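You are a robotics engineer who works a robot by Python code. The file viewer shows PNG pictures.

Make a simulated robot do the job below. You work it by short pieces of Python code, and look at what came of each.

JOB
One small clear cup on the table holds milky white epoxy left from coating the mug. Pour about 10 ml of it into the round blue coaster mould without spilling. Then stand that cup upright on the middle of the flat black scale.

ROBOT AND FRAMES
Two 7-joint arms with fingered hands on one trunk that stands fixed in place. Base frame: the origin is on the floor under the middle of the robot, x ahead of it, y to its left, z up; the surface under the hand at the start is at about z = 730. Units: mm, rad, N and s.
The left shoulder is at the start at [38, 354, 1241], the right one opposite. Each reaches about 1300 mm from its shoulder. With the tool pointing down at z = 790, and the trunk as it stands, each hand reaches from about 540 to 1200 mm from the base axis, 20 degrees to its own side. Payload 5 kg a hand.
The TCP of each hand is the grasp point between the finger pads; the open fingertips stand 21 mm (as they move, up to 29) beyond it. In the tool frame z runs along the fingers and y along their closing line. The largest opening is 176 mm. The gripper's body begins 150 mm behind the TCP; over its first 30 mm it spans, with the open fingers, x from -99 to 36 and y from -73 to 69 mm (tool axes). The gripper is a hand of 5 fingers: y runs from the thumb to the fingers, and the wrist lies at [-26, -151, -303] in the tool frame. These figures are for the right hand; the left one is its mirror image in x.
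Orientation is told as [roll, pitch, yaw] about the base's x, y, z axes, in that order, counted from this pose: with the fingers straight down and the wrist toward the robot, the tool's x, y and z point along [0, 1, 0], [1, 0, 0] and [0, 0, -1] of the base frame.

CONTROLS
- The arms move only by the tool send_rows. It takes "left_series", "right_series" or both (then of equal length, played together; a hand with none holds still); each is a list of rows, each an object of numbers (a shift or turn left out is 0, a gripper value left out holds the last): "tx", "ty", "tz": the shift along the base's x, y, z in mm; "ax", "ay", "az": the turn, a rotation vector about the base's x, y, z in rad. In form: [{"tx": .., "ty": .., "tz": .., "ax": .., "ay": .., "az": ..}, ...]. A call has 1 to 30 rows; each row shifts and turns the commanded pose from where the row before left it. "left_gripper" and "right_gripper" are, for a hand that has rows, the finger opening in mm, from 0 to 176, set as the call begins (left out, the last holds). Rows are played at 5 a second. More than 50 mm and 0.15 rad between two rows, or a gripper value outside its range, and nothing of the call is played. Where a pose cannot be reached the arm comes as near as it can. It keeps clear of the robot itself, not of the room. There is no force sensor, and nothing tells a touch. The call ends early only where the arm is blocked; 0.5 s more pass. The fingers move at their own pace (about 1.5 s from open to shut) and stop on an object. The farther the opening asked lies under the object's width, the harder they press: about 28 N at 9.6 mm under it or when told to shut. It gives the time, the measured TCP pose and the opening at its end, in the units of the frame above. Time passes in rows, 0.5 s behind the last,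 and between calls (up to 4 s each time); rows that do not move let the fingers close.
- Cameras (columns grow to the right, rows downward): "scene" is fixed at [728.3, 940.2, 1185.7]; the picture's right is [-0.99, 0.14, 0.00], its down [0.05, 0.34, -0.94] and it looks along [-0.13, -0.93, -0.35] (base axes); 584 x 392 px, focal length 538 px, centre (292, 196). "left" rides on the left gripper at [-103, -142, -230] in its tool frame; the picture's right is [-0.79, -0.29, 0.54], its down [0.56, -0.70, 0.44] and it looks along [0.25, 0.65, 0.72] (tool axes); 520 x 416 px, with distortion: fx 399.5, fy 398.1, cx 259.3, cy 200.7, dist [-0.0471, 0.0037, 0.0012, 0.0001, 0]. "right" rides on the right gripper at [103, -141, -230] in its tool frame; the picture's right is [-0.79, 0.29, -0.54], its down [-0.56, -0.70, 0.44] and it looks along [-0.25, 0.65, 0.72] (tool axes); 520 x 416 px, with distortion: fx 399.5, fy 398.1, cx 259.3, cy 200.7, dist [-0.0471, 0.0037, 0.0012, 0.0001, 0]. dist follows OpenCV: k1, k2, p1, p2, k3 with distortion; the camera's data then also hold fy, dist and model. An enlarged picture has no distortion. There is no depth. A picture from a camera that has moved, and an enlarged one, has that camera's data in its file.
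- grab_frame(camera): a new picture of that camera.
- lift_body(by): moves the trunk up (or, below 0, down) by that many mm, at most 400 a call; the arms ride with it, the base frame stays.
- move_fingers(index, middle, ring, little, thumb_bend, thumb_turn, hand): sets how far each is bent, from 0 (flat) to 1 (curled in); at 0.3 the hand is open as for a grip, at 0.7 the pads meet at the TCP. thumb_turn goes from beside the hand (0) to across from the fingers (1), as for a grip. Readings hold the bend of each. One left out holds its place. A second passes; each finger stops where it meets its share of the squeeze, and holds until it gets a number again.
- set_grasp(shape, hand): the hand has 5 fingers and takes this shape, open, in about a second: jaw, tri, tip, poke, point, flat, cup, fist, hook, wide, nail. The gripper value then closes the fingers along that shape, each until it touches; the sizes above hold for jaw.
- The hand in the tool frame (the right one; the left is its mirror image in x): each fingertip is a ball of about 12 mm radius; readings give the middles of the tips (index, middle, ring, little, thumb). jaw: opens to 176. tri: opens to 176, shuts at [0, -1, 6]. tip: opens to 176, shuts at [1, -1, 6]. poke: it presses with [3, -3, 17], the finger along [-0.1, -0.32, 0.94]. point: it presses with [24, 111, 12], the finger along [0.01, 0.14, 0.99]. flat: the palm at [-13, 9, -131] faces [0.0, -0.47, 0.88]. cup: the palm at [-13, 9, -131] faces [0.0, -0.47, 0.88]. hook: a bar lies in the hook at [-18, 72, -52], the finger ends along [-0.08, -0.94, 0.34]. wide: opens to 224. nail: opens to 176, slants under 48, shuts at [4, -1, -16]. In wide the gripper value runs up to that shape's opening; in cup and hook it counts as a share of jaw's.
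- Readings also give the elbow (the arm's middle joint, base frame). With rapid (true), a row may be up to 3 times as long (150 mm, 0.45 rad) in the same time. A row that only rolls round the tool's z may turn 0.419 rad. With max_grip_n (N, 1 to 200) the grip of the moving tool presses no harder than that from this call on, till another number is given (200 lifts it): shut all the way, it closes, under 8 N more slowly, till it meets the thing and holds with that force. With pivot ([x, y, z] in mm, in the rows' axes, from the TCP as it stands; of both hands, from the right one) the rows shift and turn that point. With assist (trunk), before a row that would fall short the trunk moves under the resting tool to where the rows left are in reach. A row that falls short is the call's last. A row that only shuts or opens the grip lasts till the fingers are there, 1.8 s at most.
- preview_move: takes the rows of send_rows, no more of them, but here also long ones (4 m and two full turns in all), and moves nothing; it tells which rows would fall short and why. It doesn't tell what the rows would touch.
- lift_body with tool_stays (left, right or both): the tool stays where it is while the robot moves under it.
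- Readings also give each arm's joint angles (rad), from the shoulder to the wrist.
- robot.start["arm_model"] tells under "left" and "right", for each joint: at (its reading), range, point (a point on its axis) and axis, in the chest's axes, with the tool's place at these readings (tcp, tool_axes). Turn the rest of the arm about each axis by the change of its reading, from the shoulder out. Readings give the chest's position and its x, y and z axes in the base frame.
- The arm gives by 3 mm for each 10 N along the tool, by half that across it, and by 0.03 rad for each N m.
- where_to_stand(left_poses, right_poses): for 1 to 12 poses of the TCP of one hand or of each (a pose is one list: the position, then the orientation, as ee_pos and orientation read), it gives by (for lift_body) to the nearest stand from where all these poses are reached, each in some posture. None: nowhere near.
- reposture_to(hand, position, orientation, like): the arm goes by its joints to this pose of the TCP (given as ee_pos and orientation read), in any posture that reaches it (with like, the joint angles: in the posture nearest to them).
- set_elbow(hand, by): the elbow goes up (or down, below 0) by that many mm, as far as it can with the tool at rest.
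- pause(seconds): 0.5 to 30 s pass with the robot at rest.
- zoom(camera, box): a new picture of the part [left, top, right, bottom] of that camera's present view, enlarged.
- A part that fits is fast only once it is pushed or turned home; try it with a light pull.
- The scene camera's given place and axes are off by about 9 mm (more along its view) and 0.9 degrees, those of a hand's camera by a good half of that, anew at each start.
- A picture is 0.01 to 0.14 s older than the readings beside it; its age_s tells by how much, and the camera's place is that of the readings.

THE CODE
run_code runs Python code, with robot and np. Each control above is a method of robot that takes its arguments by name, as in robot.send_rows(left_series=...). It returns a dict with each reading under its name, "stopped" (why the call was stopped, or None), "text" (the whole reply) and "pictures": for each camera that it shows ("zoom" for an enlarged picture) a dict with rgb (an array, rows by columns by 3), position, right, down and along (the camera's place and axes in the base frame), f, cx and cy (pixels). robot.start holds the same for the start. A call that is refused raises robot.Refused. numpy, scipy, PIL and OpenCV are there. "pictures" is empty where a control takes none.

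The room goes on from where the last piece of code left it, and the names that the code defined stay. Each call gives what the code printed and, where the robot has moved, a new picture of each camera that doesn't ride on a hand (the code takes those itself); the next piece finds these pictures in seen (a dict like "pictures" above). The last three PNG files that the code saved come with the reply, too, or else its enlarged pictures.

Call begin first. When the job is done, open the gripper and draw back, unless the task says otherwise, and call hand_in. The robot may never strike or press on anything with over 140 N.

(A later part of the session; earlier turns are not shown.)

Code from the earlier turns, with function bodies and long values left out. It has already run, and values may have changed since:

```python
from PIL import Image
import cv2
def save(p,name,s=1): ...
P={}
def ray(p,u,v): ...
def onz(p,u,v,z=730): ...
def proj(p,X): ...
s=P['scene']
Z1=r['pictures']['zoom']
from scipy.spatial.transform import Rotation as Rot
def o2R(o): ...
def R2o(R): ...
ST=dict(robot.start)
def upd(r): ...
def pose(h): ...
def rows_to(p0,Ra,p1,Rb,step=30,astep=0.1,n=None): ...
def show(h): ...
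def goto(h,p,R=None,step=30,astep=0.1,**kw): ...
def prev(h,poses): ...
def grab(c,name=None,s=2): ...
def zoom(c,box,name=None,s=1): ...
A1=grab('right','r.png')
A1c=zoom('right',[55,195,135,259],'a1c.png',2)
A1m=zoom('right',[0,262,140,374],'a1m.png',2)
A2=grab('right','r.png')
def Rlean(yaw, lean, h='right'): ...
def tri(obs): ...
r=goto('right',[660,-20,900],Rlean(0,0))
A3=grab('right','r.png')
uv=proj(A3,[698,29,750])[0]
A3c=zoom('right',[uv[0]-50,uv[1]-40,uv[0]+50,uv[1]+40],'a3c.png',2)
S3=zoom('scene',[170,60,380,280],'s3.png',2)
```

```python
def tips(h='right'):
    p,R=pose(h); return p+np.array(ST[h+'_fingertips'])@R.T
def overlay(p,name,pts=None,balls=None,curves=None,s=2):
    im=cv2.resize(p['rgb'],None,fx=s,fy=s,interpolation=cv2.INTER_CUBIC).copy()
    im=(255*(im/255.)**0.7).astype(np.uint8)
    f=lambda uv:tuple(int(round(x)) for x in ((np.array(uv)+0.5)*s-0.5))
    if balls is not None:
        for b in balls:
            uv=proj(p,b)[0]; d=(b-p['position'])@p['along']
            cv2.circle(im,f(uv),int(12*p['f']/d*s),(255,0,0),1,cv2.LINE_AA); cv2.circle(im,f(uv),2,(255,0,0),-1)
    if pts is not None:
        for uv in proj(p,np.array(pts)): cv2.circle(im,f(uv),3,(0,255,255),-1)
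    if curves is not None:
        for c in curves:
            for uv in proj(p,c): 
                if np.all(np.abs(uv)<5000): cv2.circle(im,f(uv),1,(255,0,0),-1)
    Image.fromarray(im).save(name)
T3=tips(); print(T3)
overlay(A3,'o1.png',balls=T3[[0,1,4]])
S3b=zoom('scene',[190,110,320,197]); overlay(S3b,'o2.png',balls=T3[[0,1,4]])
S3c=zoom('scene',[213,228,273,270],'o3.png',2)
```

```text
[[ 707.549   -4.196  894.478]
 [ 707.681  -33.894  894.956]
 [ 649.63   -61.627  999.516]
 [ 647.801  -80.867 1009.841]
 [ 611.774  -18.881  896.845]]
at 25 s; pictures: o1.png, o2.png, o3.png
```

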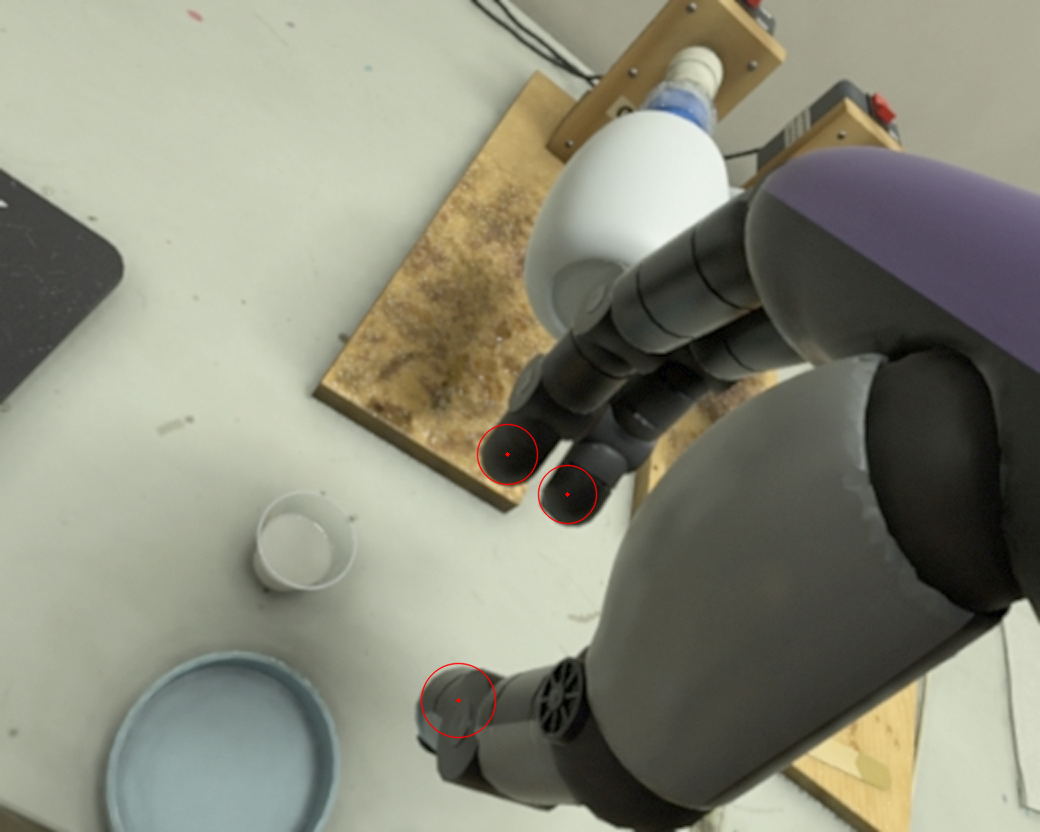

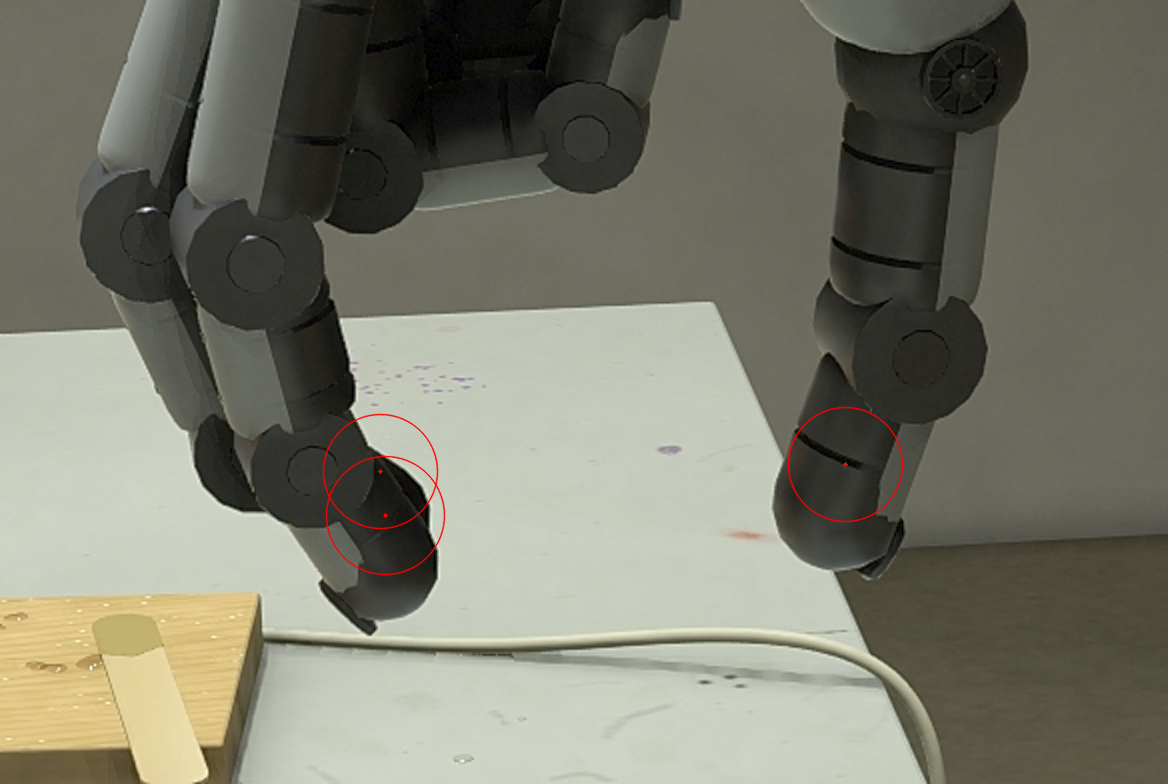

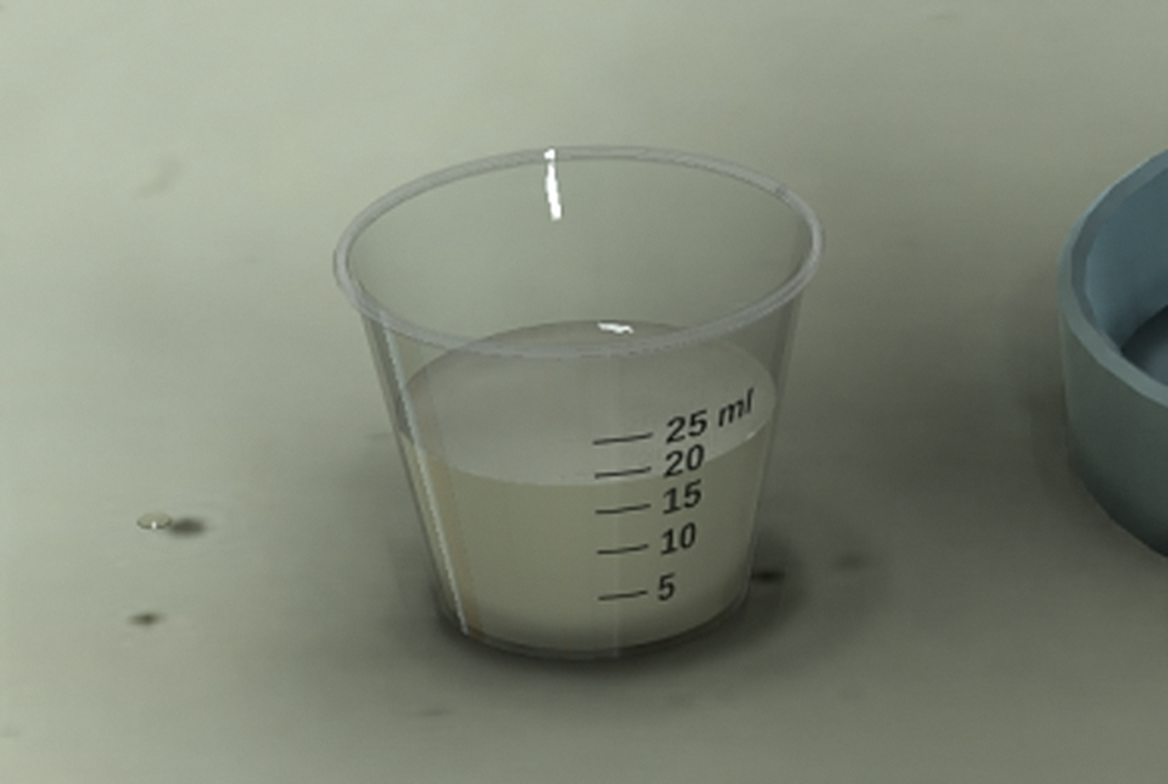

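```python
from scipy.optimize import least_squares
def corr(p,w,t):
    B=np.stack([p['right'],p['down'],p['along']],1)
    u,_,vt=np.linalg.svd(B); B=u@vt
    B2=B@Rot.from_rotvec(w).as_matrix()
    q=dict(p); q['position']=np.array(p['position'])+B@t; q['right'],q['down'],q['along']=B2.T
    return q
h2=lambda L:(np.array(L,float)+0.5)/2-0.5
obs=dict(
 rim=[('r',A1c,h2([(520,153),(400,182),(300,260),(258,380),(275,475),(350,575),(450,640),(540,663),(640,657),(740,615),(815,530),(843,420),(815,315),(725,220),(620,168)])),
      ('r',A3c,h2([(555,148),(450,175),(370,245),(322,370),(335,470),(400,570),(490,628),(577,645),(680,625),(770,560),(820,420),(795,300),(720,205),(640,162)])),
      ('s',S3c,h2([(341,262),(400,195),(500,160),(600,152),(700,161),(780,190),(818,238),(780,297),(700,335),(570,353),(450,341),(380,314)]))],
 liq=[('r',A1c,h2([(490,283),(400,298),(320,358),(280,440),(300,545),(370,635),(450,672),(530,684),(700,607),(735,490),(700,385),(610,310)])),
      ('r',A3c,h2([(495,255),(400,285),(335,365),(345,535),(420,610),(690,540),(708,450),(680,360),(600,283)])),
      ('s',S3c,h2([(600,320),(500,330),(400,405),(450,467),(560,485),(650,479),(740,443),(776,398),(730,345)]))],
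 base=[('r',A1c,h2([(275,590),(320,670),(400,718),(470,730),(540,715)])),
      ('r',A3c,h2([(292,510),(320,590),(380,645),(450,660)])),
      ('s',S3c,h2([(465,633),(520,652),(580,659),(650,652),(710,630),(745,595)]))],
 mtop=[('r',A1m,h2([(460,85),(300,115),(160,200),(55,345),(20,490),(70,660),(200,775),(370,817),(550,785),(720,675),(800,530),(816,420),(775,255),(660,135)])),
       ('s',Z1,np.array([(257,175),(300,132),(390,116),(470,127),(523,170),(480,214),(385,231),(300,216)],float))],
 mbot=[('s',Z1,np.array([(260,225),(300,259),(380,274),(460,265),(505,243)],float))])
def circ_res(p,uv,c,z,rad):
    out=[]
    th=np.linspace(0,2*np.pi,720); C=np.stack([c[0]+rad*np.cos(th),c[1]+rad*np.sin(th),0*th+z],1); U=proj(p,C)
    mmpx=((np.array([c[0],c[1],z])-p['position'])@p['along'])/p['f']
    for u in uv:
        i=np.argmin(np.linalg.norm(U[:-1]-u,axis=1)); t=U[i+1]-U[i-1 if i>0 else -2]; t/=np.linalg.norm(t)
        out.append(((u-U[i])[0]*t[1]-(u-U[i])[1]*t[0])*mmpx)
    return np.array(out)
tipobs=[('r',A3,T3[0],h2((511,456))),('r',A3,T3[1],h2((570,496))),('r',A3,T3[4],h2((454,703))),('s',S3b,T3[0],h2((381,561))),('s',S3b,T3[4],h2((833,512)))]
ptobs=[[('r',A1c,h2((917,351))),('r',A3c,h2((823,276)))],
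       [('r',A1c,h2((725,215))),('r',A3c,h2((655,155))),('s',S3c,h2((146,619)))],
       [('r',A1,(198.5,223.5)),('r',P['right'],(88,323)),('r',A2,(148,269.5)),('r',A3,(253,256.5))],
       [('r',A1,(108.3,169)),('r',A2,(74.5,229)),('r',A3,(155.7,197.5)),('s',s,(192.3,270.3))],
       [('r',A1,(61.5,3.3)),('r',A2,(40,86.5)),('r',A3,(97.5,7.7))],
       [('r',A1,(144.3,27)),('r',A2,(110.5,99.5)),('r',A3,(184,34))]]
names=['cx','cy','z0','H','rt','rb','hl','rl','mx','my','mh','mr']
def res(x):
    cal=dict(r=(x[0:3],x[3:6]),s=(x[6:9],x[9:12])); g=dict(zip(names,x[12:24])); X=x[24:].reshape(-1,3)
    o=[x[0:3]/0.006,x[3:6]/3,x[6:9]/0.01,x[9:12]/7]
    geo=dict(rim=((g['cx'],g['cy']),g['z0']+g['H'],g['rt']),liq=((g['cx'],g['cy']),g['z0']+g['hl'],g['rl']),base=((g['cx'],g['cy']),g['z0'],g['rb']),mtop=((g['mx'],g['my']),g['z0']+g['mh'],g['mr']),mbot=((g['mx'],g['my']),g['z0'],g['mr']))
    for k,L in obs.items():
        for c,p,uv in L: o.append(circ_res(corr(p,*cal[c]),uv,*geo[k])/0.7)
    def pr(c,p,Xw,uv,sig):
        q=corr(p,*cal[c]); return (proj(q,Xw)[0]-uv)*((Xw-q['position'])@q['along'])/q['f']/sig
    for c,p,Xw,uv in tipobs: o.append(pr(c,p,Xw,uv,1.0))
    for Xw,L in zip(X,ptobs):
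        for c,p,uv in L: o.append(pr(c,p,Xw,np.array(uv),1.5))
        o.append([(Xw[2]-g['z0'])/1.0])
    return np.concatenate(o)
x0=np.r_[np.zeros(12),698,29,730,42,23,17,19,19,594,7,20,48,np.concatenate([onz(L[0][1],*L[0][2]) for L in ptobs])]
sol=least_squares(res,x0,x_scale=np.r_[[.01]*3,[3]*3,[.01]*3,[3]*3,np.ones(len(x0)-12)],diff_step=None)
x=sol.x; print(x[:12]); G=dict(zip(names,x[12:24])); print({k:round(v,2) for k,v in G.items()}); print(x[24:].reshape(-1,3)); print(np.sqrt(np.mean(sol.fun**2)),np.abs(sol.fun).max())
CAL=dict(right=(x[0:3],x[3:6]),scene=(x[6:9],x[9:12]))
Sc=corr(S3,*CAL['scene'])
def ony(p,u,v,y):
    o,d=ray(p,u,v); return o+d*(y-o[1])/d[1]
for n,uv,y in [('midPIP',(312,268),-34),('midMCP',(364,103),-34),('idxPIP',(354,283),-4),('idxMCP',(380,112),-4),('mug',(247,410),-16),('mugtop',(200,306),-16),('mugbot',(120,494),-16)]:
    print(n,ony(Sc,*h2(uv),y))
```

```text
[  0.006   0.002   0.012  -0.697   1.641   2.909   0.003   0.005   0.015
  -3.497  -4.359 -18.438]
{'cx': np.float64(696.3), 'cy': np.float64(29.19), 'z0': np.float64(731.51), 'H': np.float64(37.34), 'rt': np.float64(24.04), 'rb': np.float64(15.71), 'hl': np.float64(20.56), 'rl': np.float64(19.23), 'mx': np.float64(596.06), 'my': np.float64(7.14), 'mh': np.float64(17.3), 'mr': np.float64(49.37)}
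[[ 740.248    6.391  731.486]
 [ 741.995   28.732  731.467]
 [ 797.115  -76.324  731.958]
 [ 792.933   62.721  732.401]
 [1009.211  275.1    731.55 ]
 [1085.391  165.933  731.598]]
0.6357385895440986 2.6340047283353063
midPIP [765.466 -34.    961.621]
midMCP [ 733.465  -34.    1045.512]
idxPIP [744.126  -4.    959.988]
idxMCP [ 725.961   -4.    1045.418]
mug [803.556 -16.    892.209]
mugtop [822.391 -16.    948.882]
mugbot [872.343 -16.    850.19 ]
at 25 s; pictures: none, as the robot has not moved
```

```python
def vol_tilt(deg,rb=15.3,rt=23.2,H=37.0):
    z=(np.arange(400)+.5)/400*H; r=rb+(rt-rb)*z/H; t=np.radians(deg)
    # liquid where height below the lip: z cos - x sin < H cos - rt sin
    x0=np.clip((rt-(H-z)/np.tan(t))/r,-1,1)
    A=r*r*(np.arccos(x0)-x0*np.sqrt(1-x0*x0)); return A.sum()*H/400/1000
for d in range(36,76,2): print(d,round(vol_tilt(d),2),end=' | ')
print()
C0=np.array([696.3,29.2]); M0=np.array([596.1,7.1]); YG=-40
Rg=Rlean(YG,0); pg=np.r_[C0,763.]-Rg@np.array([0,1.5,0])
print(pg)
prev('right',[([660,10,900],Rg),([680,29,830],Rg),(pg+[0,0,40],Rg),(pg,Rg),(pg+[0,0,50],Rg),([650,20,820],Rlean(-25,0)),([610,10,820],Rlean(10,0)),([605,5,815],Rlean(60,0)),([605,5,800],Rlean(60,40)),([605,5,790],Rlean(60,70)),([605,5,815],Rlean(60,0)),([620,20,830],Rlean(20,0)),([680,240,830],Rlean(20,0)),([680,240,780],Rlean(20,0))])
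```

```text
36 20.74 | 38 19.39 | 40 18.0 | 42 16.59 | 44 15.13 | 46 13.67 | 48 12.24 | 50 10.89 | 52 9.61 | 54 8.41 | 56 7.28 | 58 6.23 | 60 5.25 | 62 4.35 | 64 3.53 | 66 2.77 | 68 2.09 | 70 1.48 | 72 0.95 | 74 0.51 | 
[695.151  30.164 763.   ]
every row is in reach
right fingertips at the last pose, as now bent (base frame): [[718.0, 269.0, 772.0], [728.0, 241.0, 772.0], [682.0, 194.0, 876.0], [687.0, 174.0, 887.0], [633.0, 223.0, 774.0]]
at 25 s; pictures: scene
```

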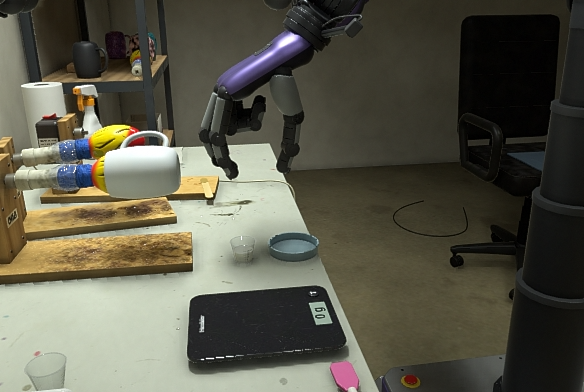

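```python
r=goto('right',[655,15,900],Rg,right_gripper=63)
r=goto('right',[670,29,830],Rg,step=20)
r=goto('right',pg+[0,0,42],Rg,step=12)
def circ(c,z,rad,n=90):
    th=np.linspace(0,2*np.pi,n); return np.stack([c[0]+rad*np.cos(th),c[1]+rad*np.sin(th),0*th+z],1)
def cz(c,X,half,name=None,curves=None,balls=None):
    p=corr(grab(c),*CAL[c]) if c in CAL else grab(c); uv=proj(p,X)[0]; a=p['rgb'].shape[0]/p['rgb'].shape[1]
    z=zoom(c,[uv[0]-half,uv[1]-half*a,uv[0]+half,uv[1]+half*a])
    if c in CAL: z=corr(z,*CAL[c])
    if name: overlay(z,name,curves=curves,balls=balls)
    return z
T=tips(); print(T)
B1=cz('right',np.r_[C0,775],90,'b1.png',curves=[circ(C0,768.85,24),circ(C0,731.5,15.7)],balls=T[[0,1,4]])
B2=cz('scene',np.r_[C0,820]+[30,0,0],110,'b2.png',curves=[circ(C0,768.85,24)],balls=T[[0,1,4]])
B3=grab('right','b3.png')
```

```text
right pos [654.3, 15.1, 899.6] ori [0.007, -0.001, -0.705] gap 62.9 q [0.99, 0.094, -1.424, 1.681, 0.398, -2.04, 2.03] elbow [440.6, -366.0, 1171.7]
right pos [667.3, 28.8, 830.0] ori [-0.004, -0.003, -0.696] gap 62.9 q [0.951, 0.059, -1.471, 1.538, 0.353, -1.922, 2.019] elbow [427.9, -345.7, 1150.1]
right pos [696.7, 30.7, 804.6] ori [0.001, 0.002, -0.693] gap 62.9 q [0.951, 0.045, -1.477, 1.438, 0.351, -1.833, 1.997] elbow [429.6, -340.5, 1150.6]
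[[740.063  14.069 797.327]
 [720.577  -8.615 797.498]
 [659.624   4.691 900.48 ]
 [646.239  -8.646 912.065]
 [661.229  60.162 799.092]]
at 30 s; pictures: scene, b1.png, b2.png, b3.png
```

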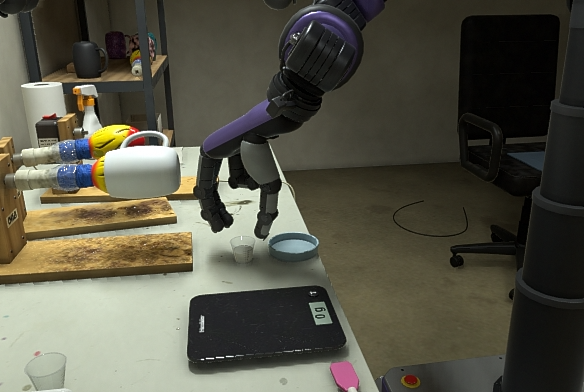

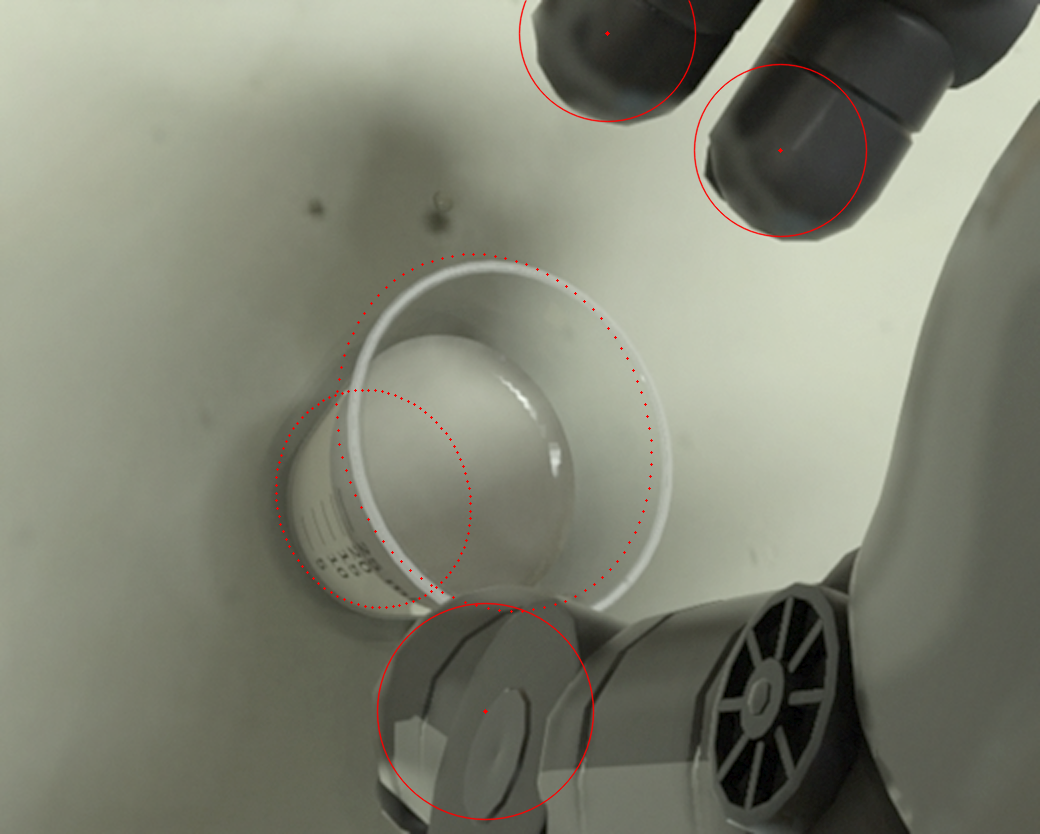

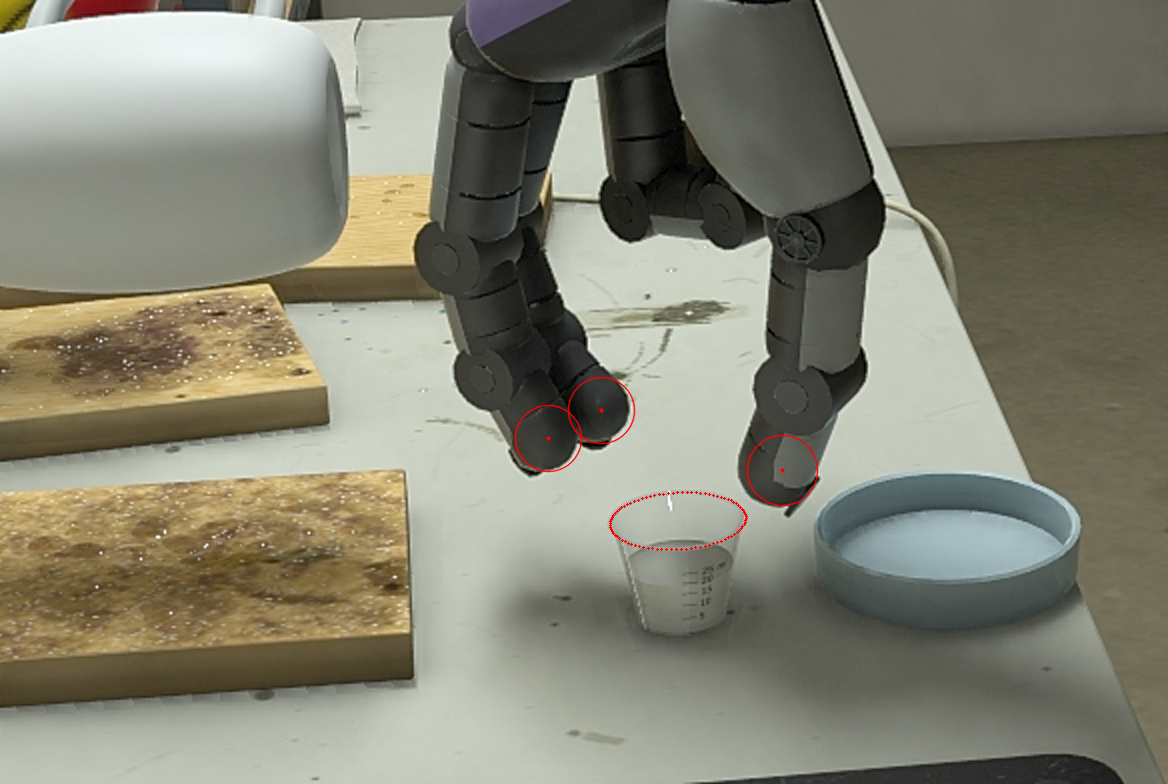

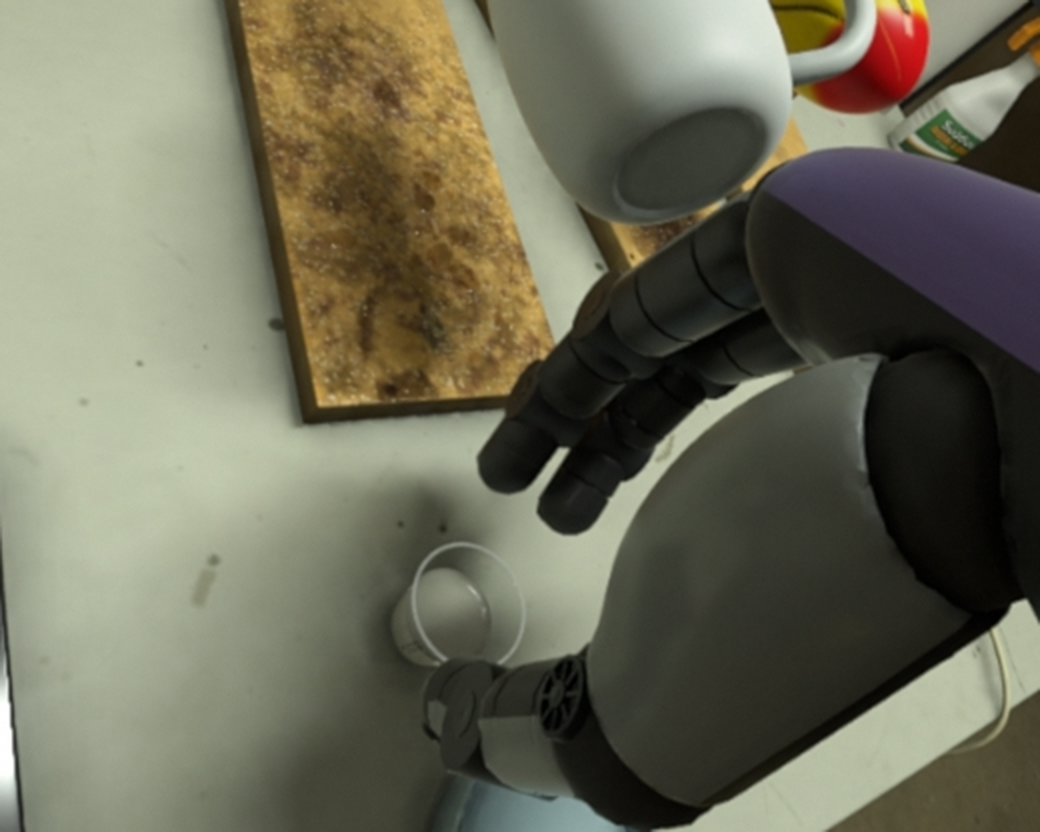

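```python
C1=np.array([695.8,27.4]); pg=np.r_[C1,763.]-Rg@np.array([0,1.0,0])
r=goto('right',pg+[0,0,22],Rg,step=8)
r=goto('right',pg,Rg,step=6)
T=tips(); print(T)
B1=cz('right',np.r_[C1,760],90,'b1.png',curves=[circ(C1,768.85,24),circ(C1,731.5,15.7)],balls=T[[0,1,4]])
B2=cz('scene',np.r_[C1,765],60,'b2.png',curves=[circ(C1,768.85,24)],balls=T[[0,1,4]])
```

```text
right pos [694.3, 26.7, 784.9] ori [0.0, 0.002, -0.699] gap 62.9 q [0.93, 0.044, -1.484, 1.415, 0.33, -1.81, 2.005] elbow [422.5, -339.4, 1143.2]
right pos [695.9, 29.4, 763.5] ori [0.0, 0.002, -0.699] gap 62.9 q [0.92, 0.033, -1.504, 1.372, 0.325, -1.773, 2.016] elbow [421.6, -334.3, 1137.8]
[[739.158  12.503 756.212]
 [719.536 -10.063 756.413]
 [658.73    3.687 859.424]
 [645.273  -9.561 871.028]
 [660.603  59.07  757.992]]
at 32 s; pictures: scene, b1.png, b2.png
```

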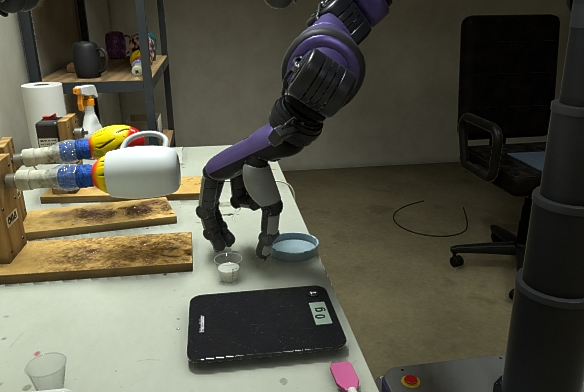

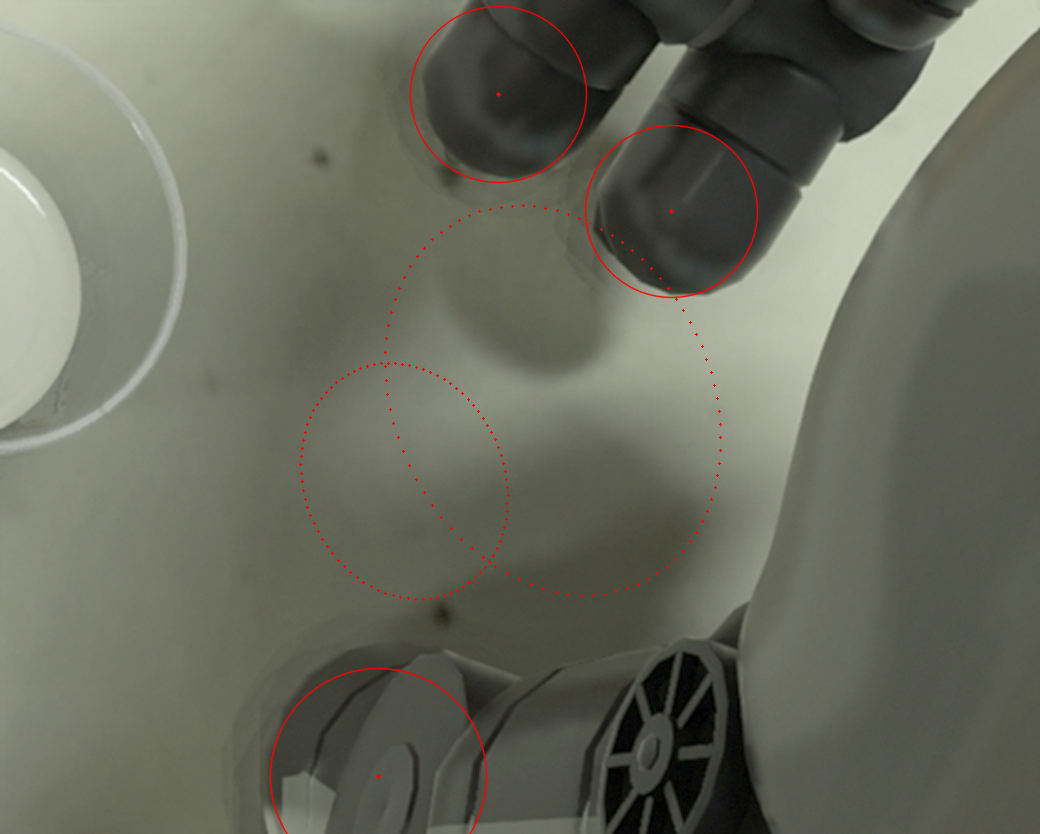

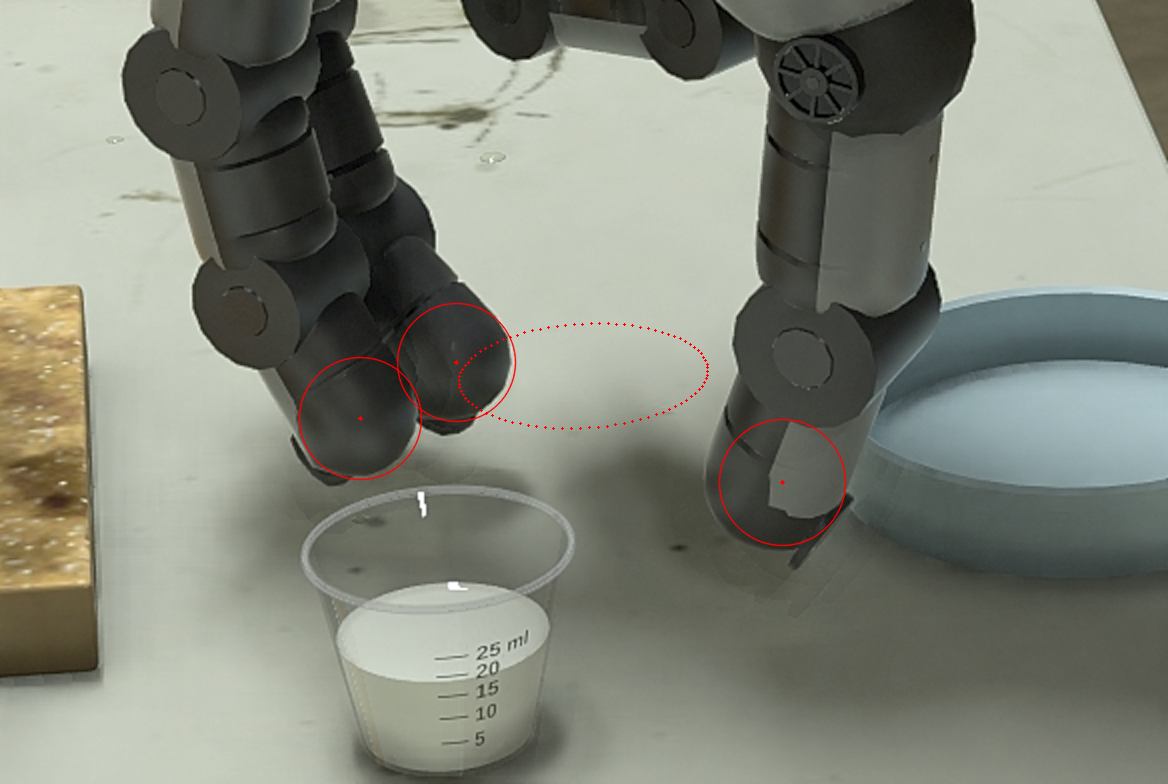

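```python
D0=corr(grab('right','d0.png'),*CAL['right'])
def fitrim(views,z=768.85,rad=24.04,c0=(710,95),free=False):
    def f(x):
        return np.concatenate([circ_res(p,uv,x[:2],x[2] if free else z,rad) for p,uv in views])
    so=least_squares(f,np.r_[c0,z] if free else np.array(c0,float)); return so.x,np.sqrt(np.mean(so.fun**2))
print(fitrim([(B2,h2([(306,557),(350,512),(420,492),(480,490),(540,505),(571,540),(540,580),(480,603),(410,610),(340,595)]))]))
print(fitrim([(B1,h2([(0,30),(80,70),(140,130),(175,210),(178,280),(150,365),(90,420),(0,447)]))]))
r=goto('right',pg+[0,0,60],Rg,step=12)
D1=corr(grab('right','d1.png'),*CAL['right'])
D2=cz('scene',np.array([690,70,745.]),90,'d2.png')
```

```text
(array([726.114,  97.31 ]), np.float64(0.2260550783133195))
(array([725.616,  95.662]), np.float64(0.10888217538180023))
right pos [693.4, 26.5, 821.5] ori [0.001, 0.002, -0.699] gap 62.9 q [0.96, 0.054, -1.464, 1.473, 0.356, -1.868, 1.998] elbow [435.3, -344.8, 1157.5]
at 34 s; pictures: scene, d0.png, d1.png, d2.png
```

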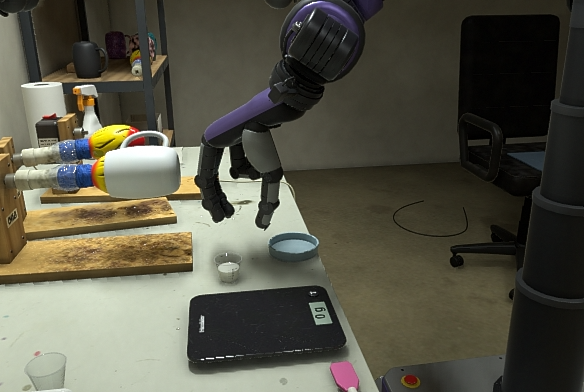

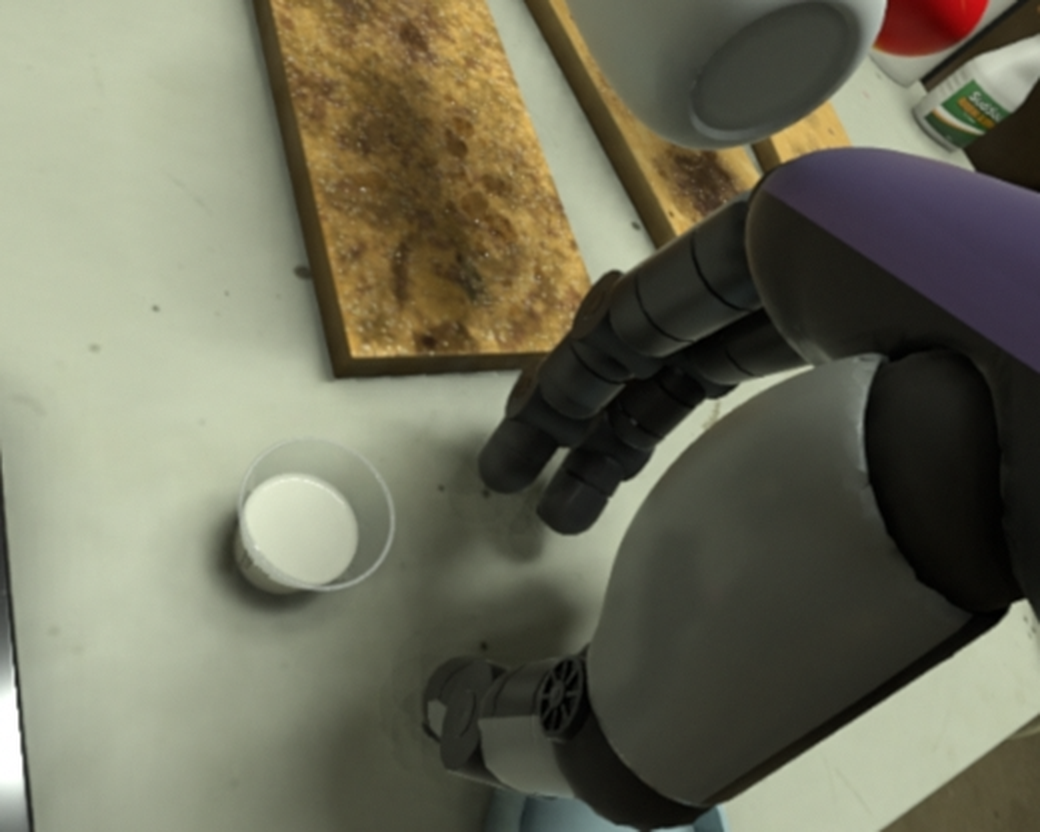

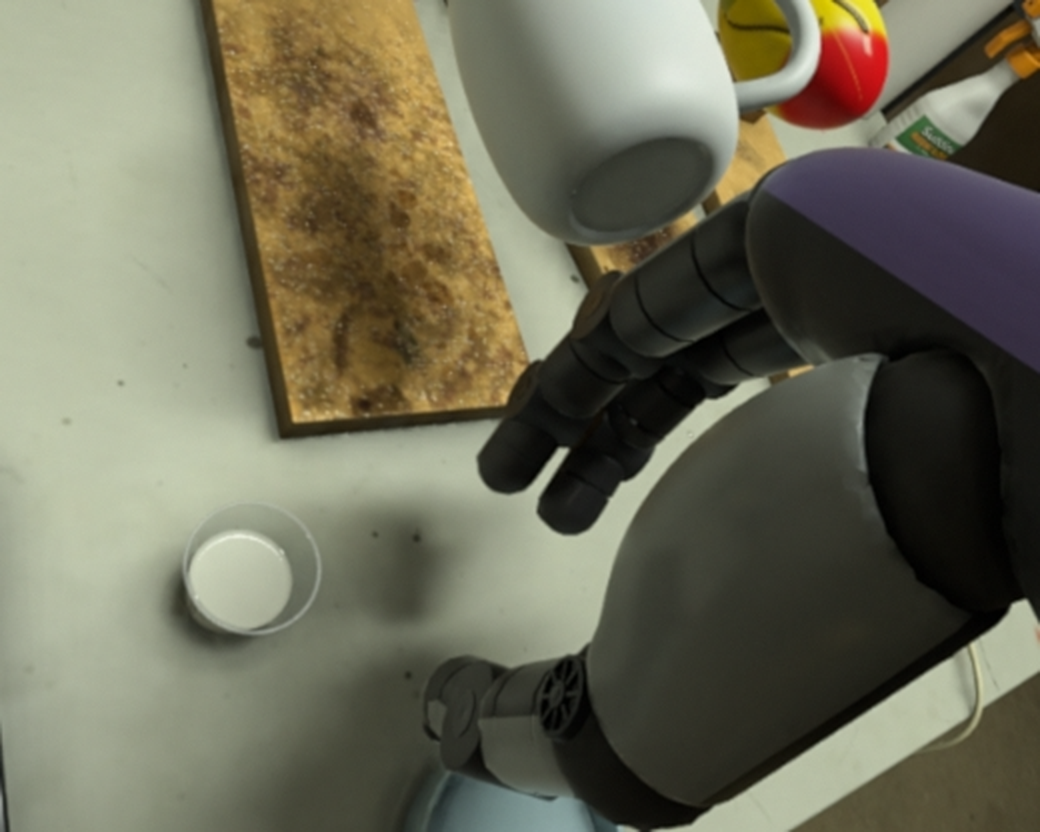

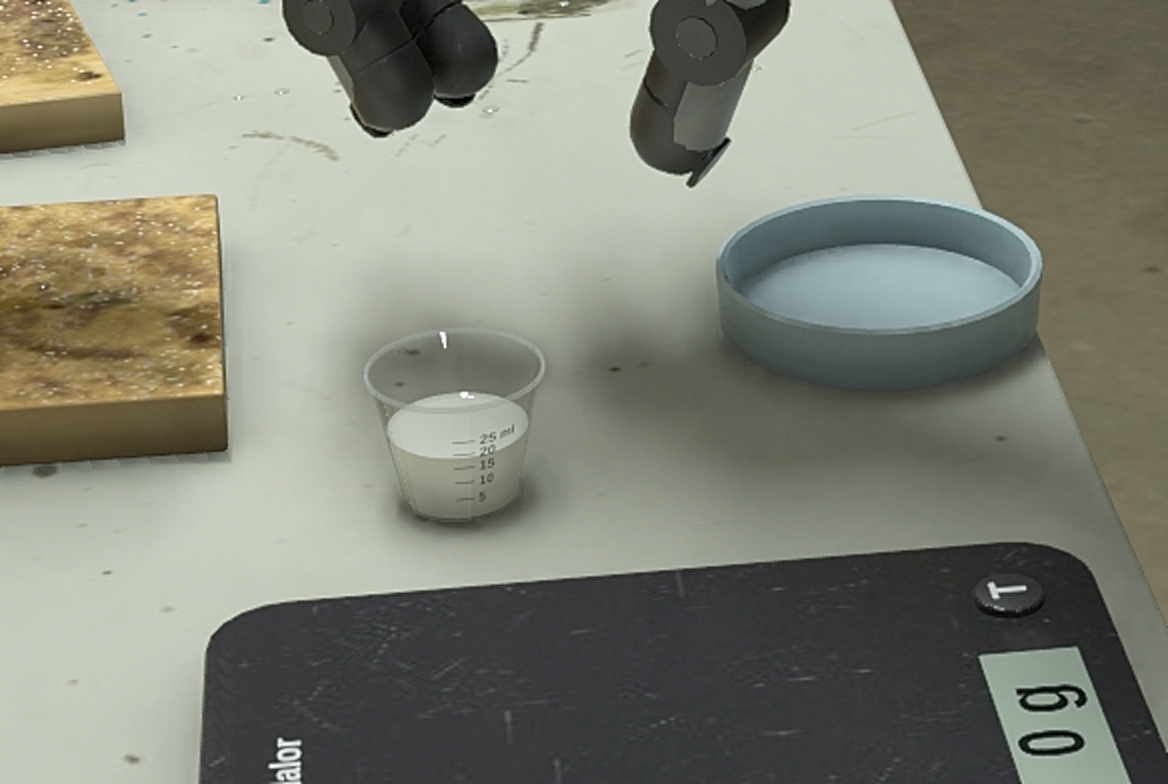

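```python
C2=np.array([725.7,96.0]); YG=-43; Rg=Rlean(YG,0); pg=np.r_[C2,763.]-Rg@np.array([0,1.0,0])
prev('right',[([700,100,815],Rg),(pg+[0,0,40],Rg),(pg,Rg)])
r=goto('right',[700,100,812],Rg,step=15,right_gripper=68)
r=goto('right',pg+[0,0,40],Rg,step=8)
T=tips(); print(T)
B1=cz('right',np.r_[C2,775],90,'b1.png',curves=[circ(C2,768.85,24),circ(C2,731.5,15.7)],balls=T[[0,1,4]])
B2=cz('scene',np.r_[C2,820]+[30,0,0],110,'b2.png',curves=[circ(C2,768.85,24)],balls=T[[0,1,4]])
B3=grab('right','b3.png')
```

```text
every row is in reach
right fingertips at the last pose, as now bent (base frame): [[769.0, 78.0, 757.0], [749.0, 56.0, 757.0], [687.0, 73.0, 860.0], [673.0, 60.0, 872.0], [693.0, 128.0, 759.0]]
right pos [701.7, 99.6, 813.6] ori [-0.001, -0.007, -0.747] gap 66.9 q [1.005, -0.12, -1.522, 1.244, 0.414, -1.833, 2.066] elbow [434.4, -258.6, 1178.7]
right pos [725.5, 97.9, 802.7] ori [0.005, 0.005, -0.751] gap 66.9 q [1.005, -0.127, -1.508, 1.175, 0.41, -1.773, 2.035] elbow [434.4, -252.5, 1177.6]
[[770.154  77.06  795.242]
 [749.624  54.772 795.489]
 [686.926  73.608 898.44 ]
 [672.785  61.012 909.955]
 [691.347 130.227 797.737]]
at 36 s; pictures: scene, b1.png, b2.png, b3.png
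```

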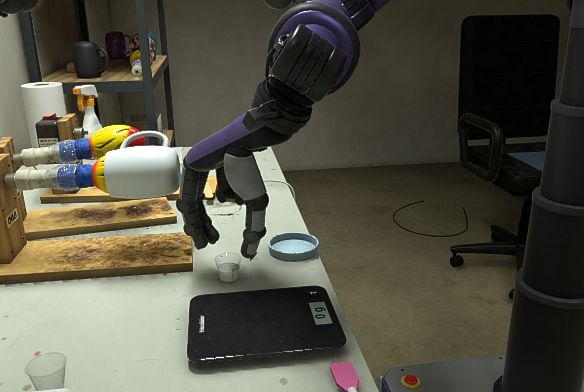

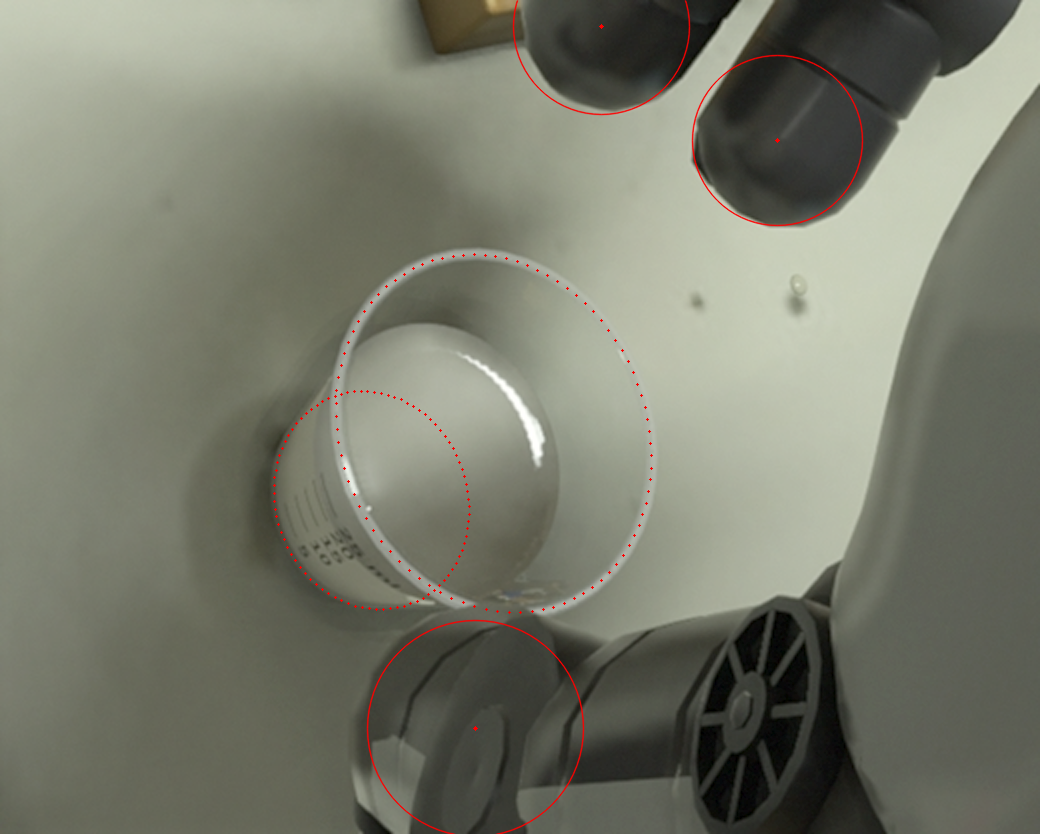

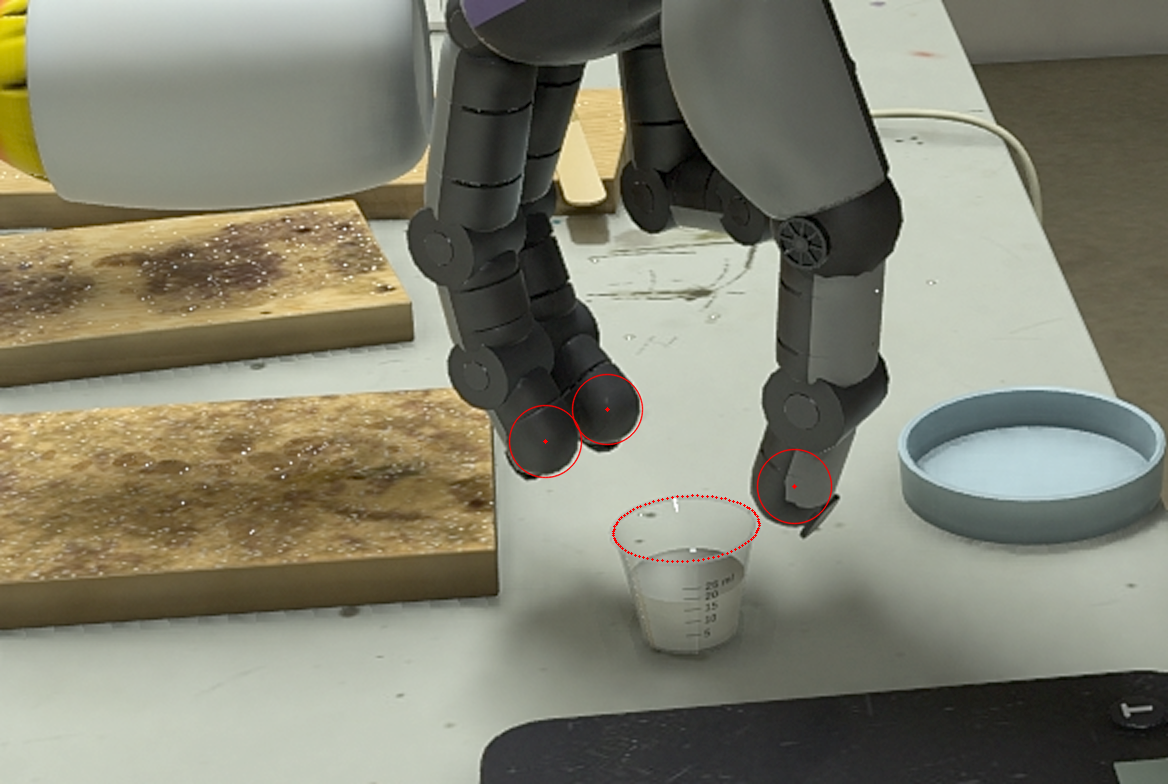

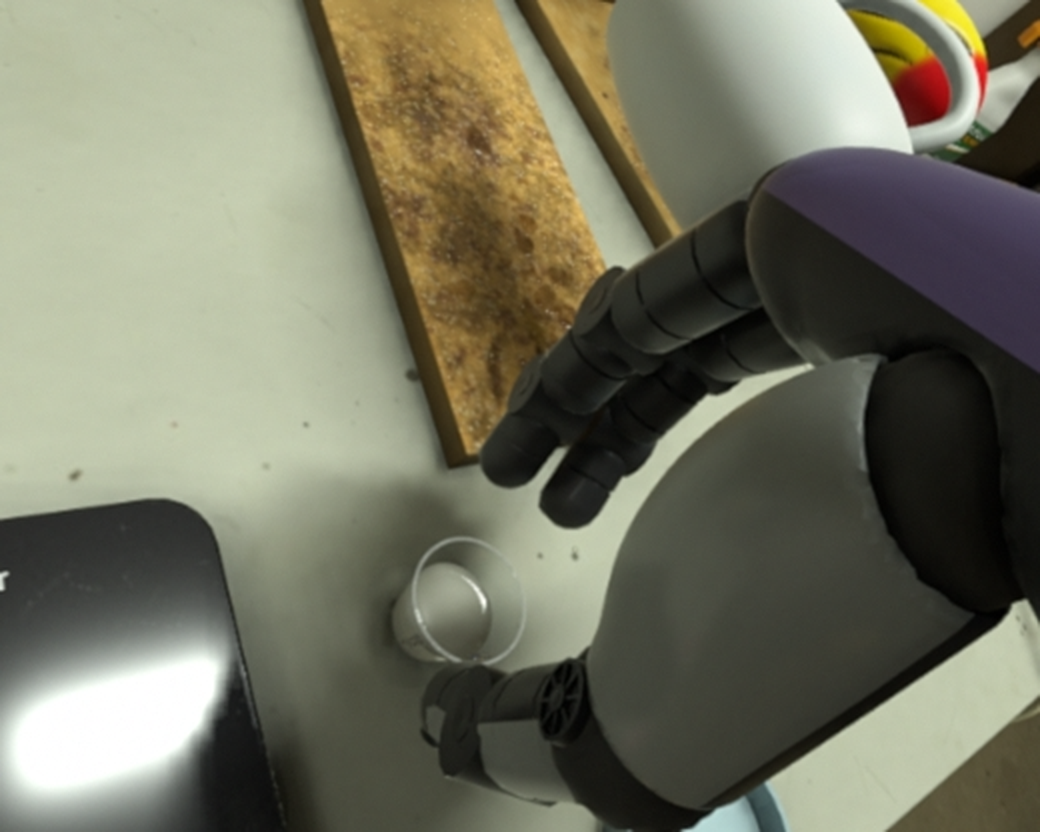

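```python
def montage(ims,name,cols=2):
    h,w=ims[0].shape[:2]; rows=(len(ims)+cols-1)//cols; M=np.zeros((rows*h,cols*w,3),np.uint8)
    for i,im in enumerate(ims): M[i//cols*h:i//cols*h+h,i%cols*w:i%cols*w+w]=cv2.resize(im,(w,h))
    Image.fromarray(M).save(name)
ref=cz('scene',np.r_[C2,760],45)
uv=proj(ref,np.r_[C2,742])[0].astype(int)
def hp(p):
    g=cv2.cvtColor(p['rgb'],cv2.COLOR_RGB2GRAY).astype(np.float32); return cv2.GaussianBlur(g,(0,0),1)-cv2.GaussianBlur(g,(0,0),5)
tm=hp(ref)[uv[1]-5:uv[1]+55,uv[0]-55:uv[0]+45]
ims=[]
for k in range(5):
    dz=(763-ST['right_ee_pos'][2])/(5-k)
    r=upd(robot.send_rows(right_series=[dict(tz=dz/2,tx=-0.1,ty=-0.15)]*2))
    z=cz('scene',np.r_[C2,760],45); ims.append(z['rgb'])
    m=cv2.matchTemplate(hp(z),tm,cv2.TM_CCOEFF_NORMED); _,mx,_,loc=cv2.minMaxLoc(m); sh=np.array(loc)-[uv[0]-55,uv[1]-5]
    print(ST['right_ee_pos'],round(mx,2),sh)
    if np.abs(sh).max()>4: break
montage([ref['rgb']]+ims,'m.png',2)
T=tips(); print(T)
B1=cz('right',np.r_[C2,760],90,'b1.png',curves=[circ(C2,768.85,24),circ(C2,731.5,15.7)],balls=T[[0,1,4]])
```

```text
[724.0, 96.7, 794.4] 0.99 [0 0]
[723.9, 95.9, 787.9] 0.98 [0 0]
[724.8, 96.3, 778.7] 0.97 [0 0]
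[723.9, 96.5, 770.6] 0.93 [0 0]
[723.6, 96.6, 763.6] 0.9 [0 0]
[[768.275  75.76  756.266]
 [747.744  53.472 756.453]
 [684.756  72.299 859.228]
 [670.582  59.702 870.702]
 [689.461 128.928 758.543]]
at 41 s; pictures: scene, m.png, b1.png
```

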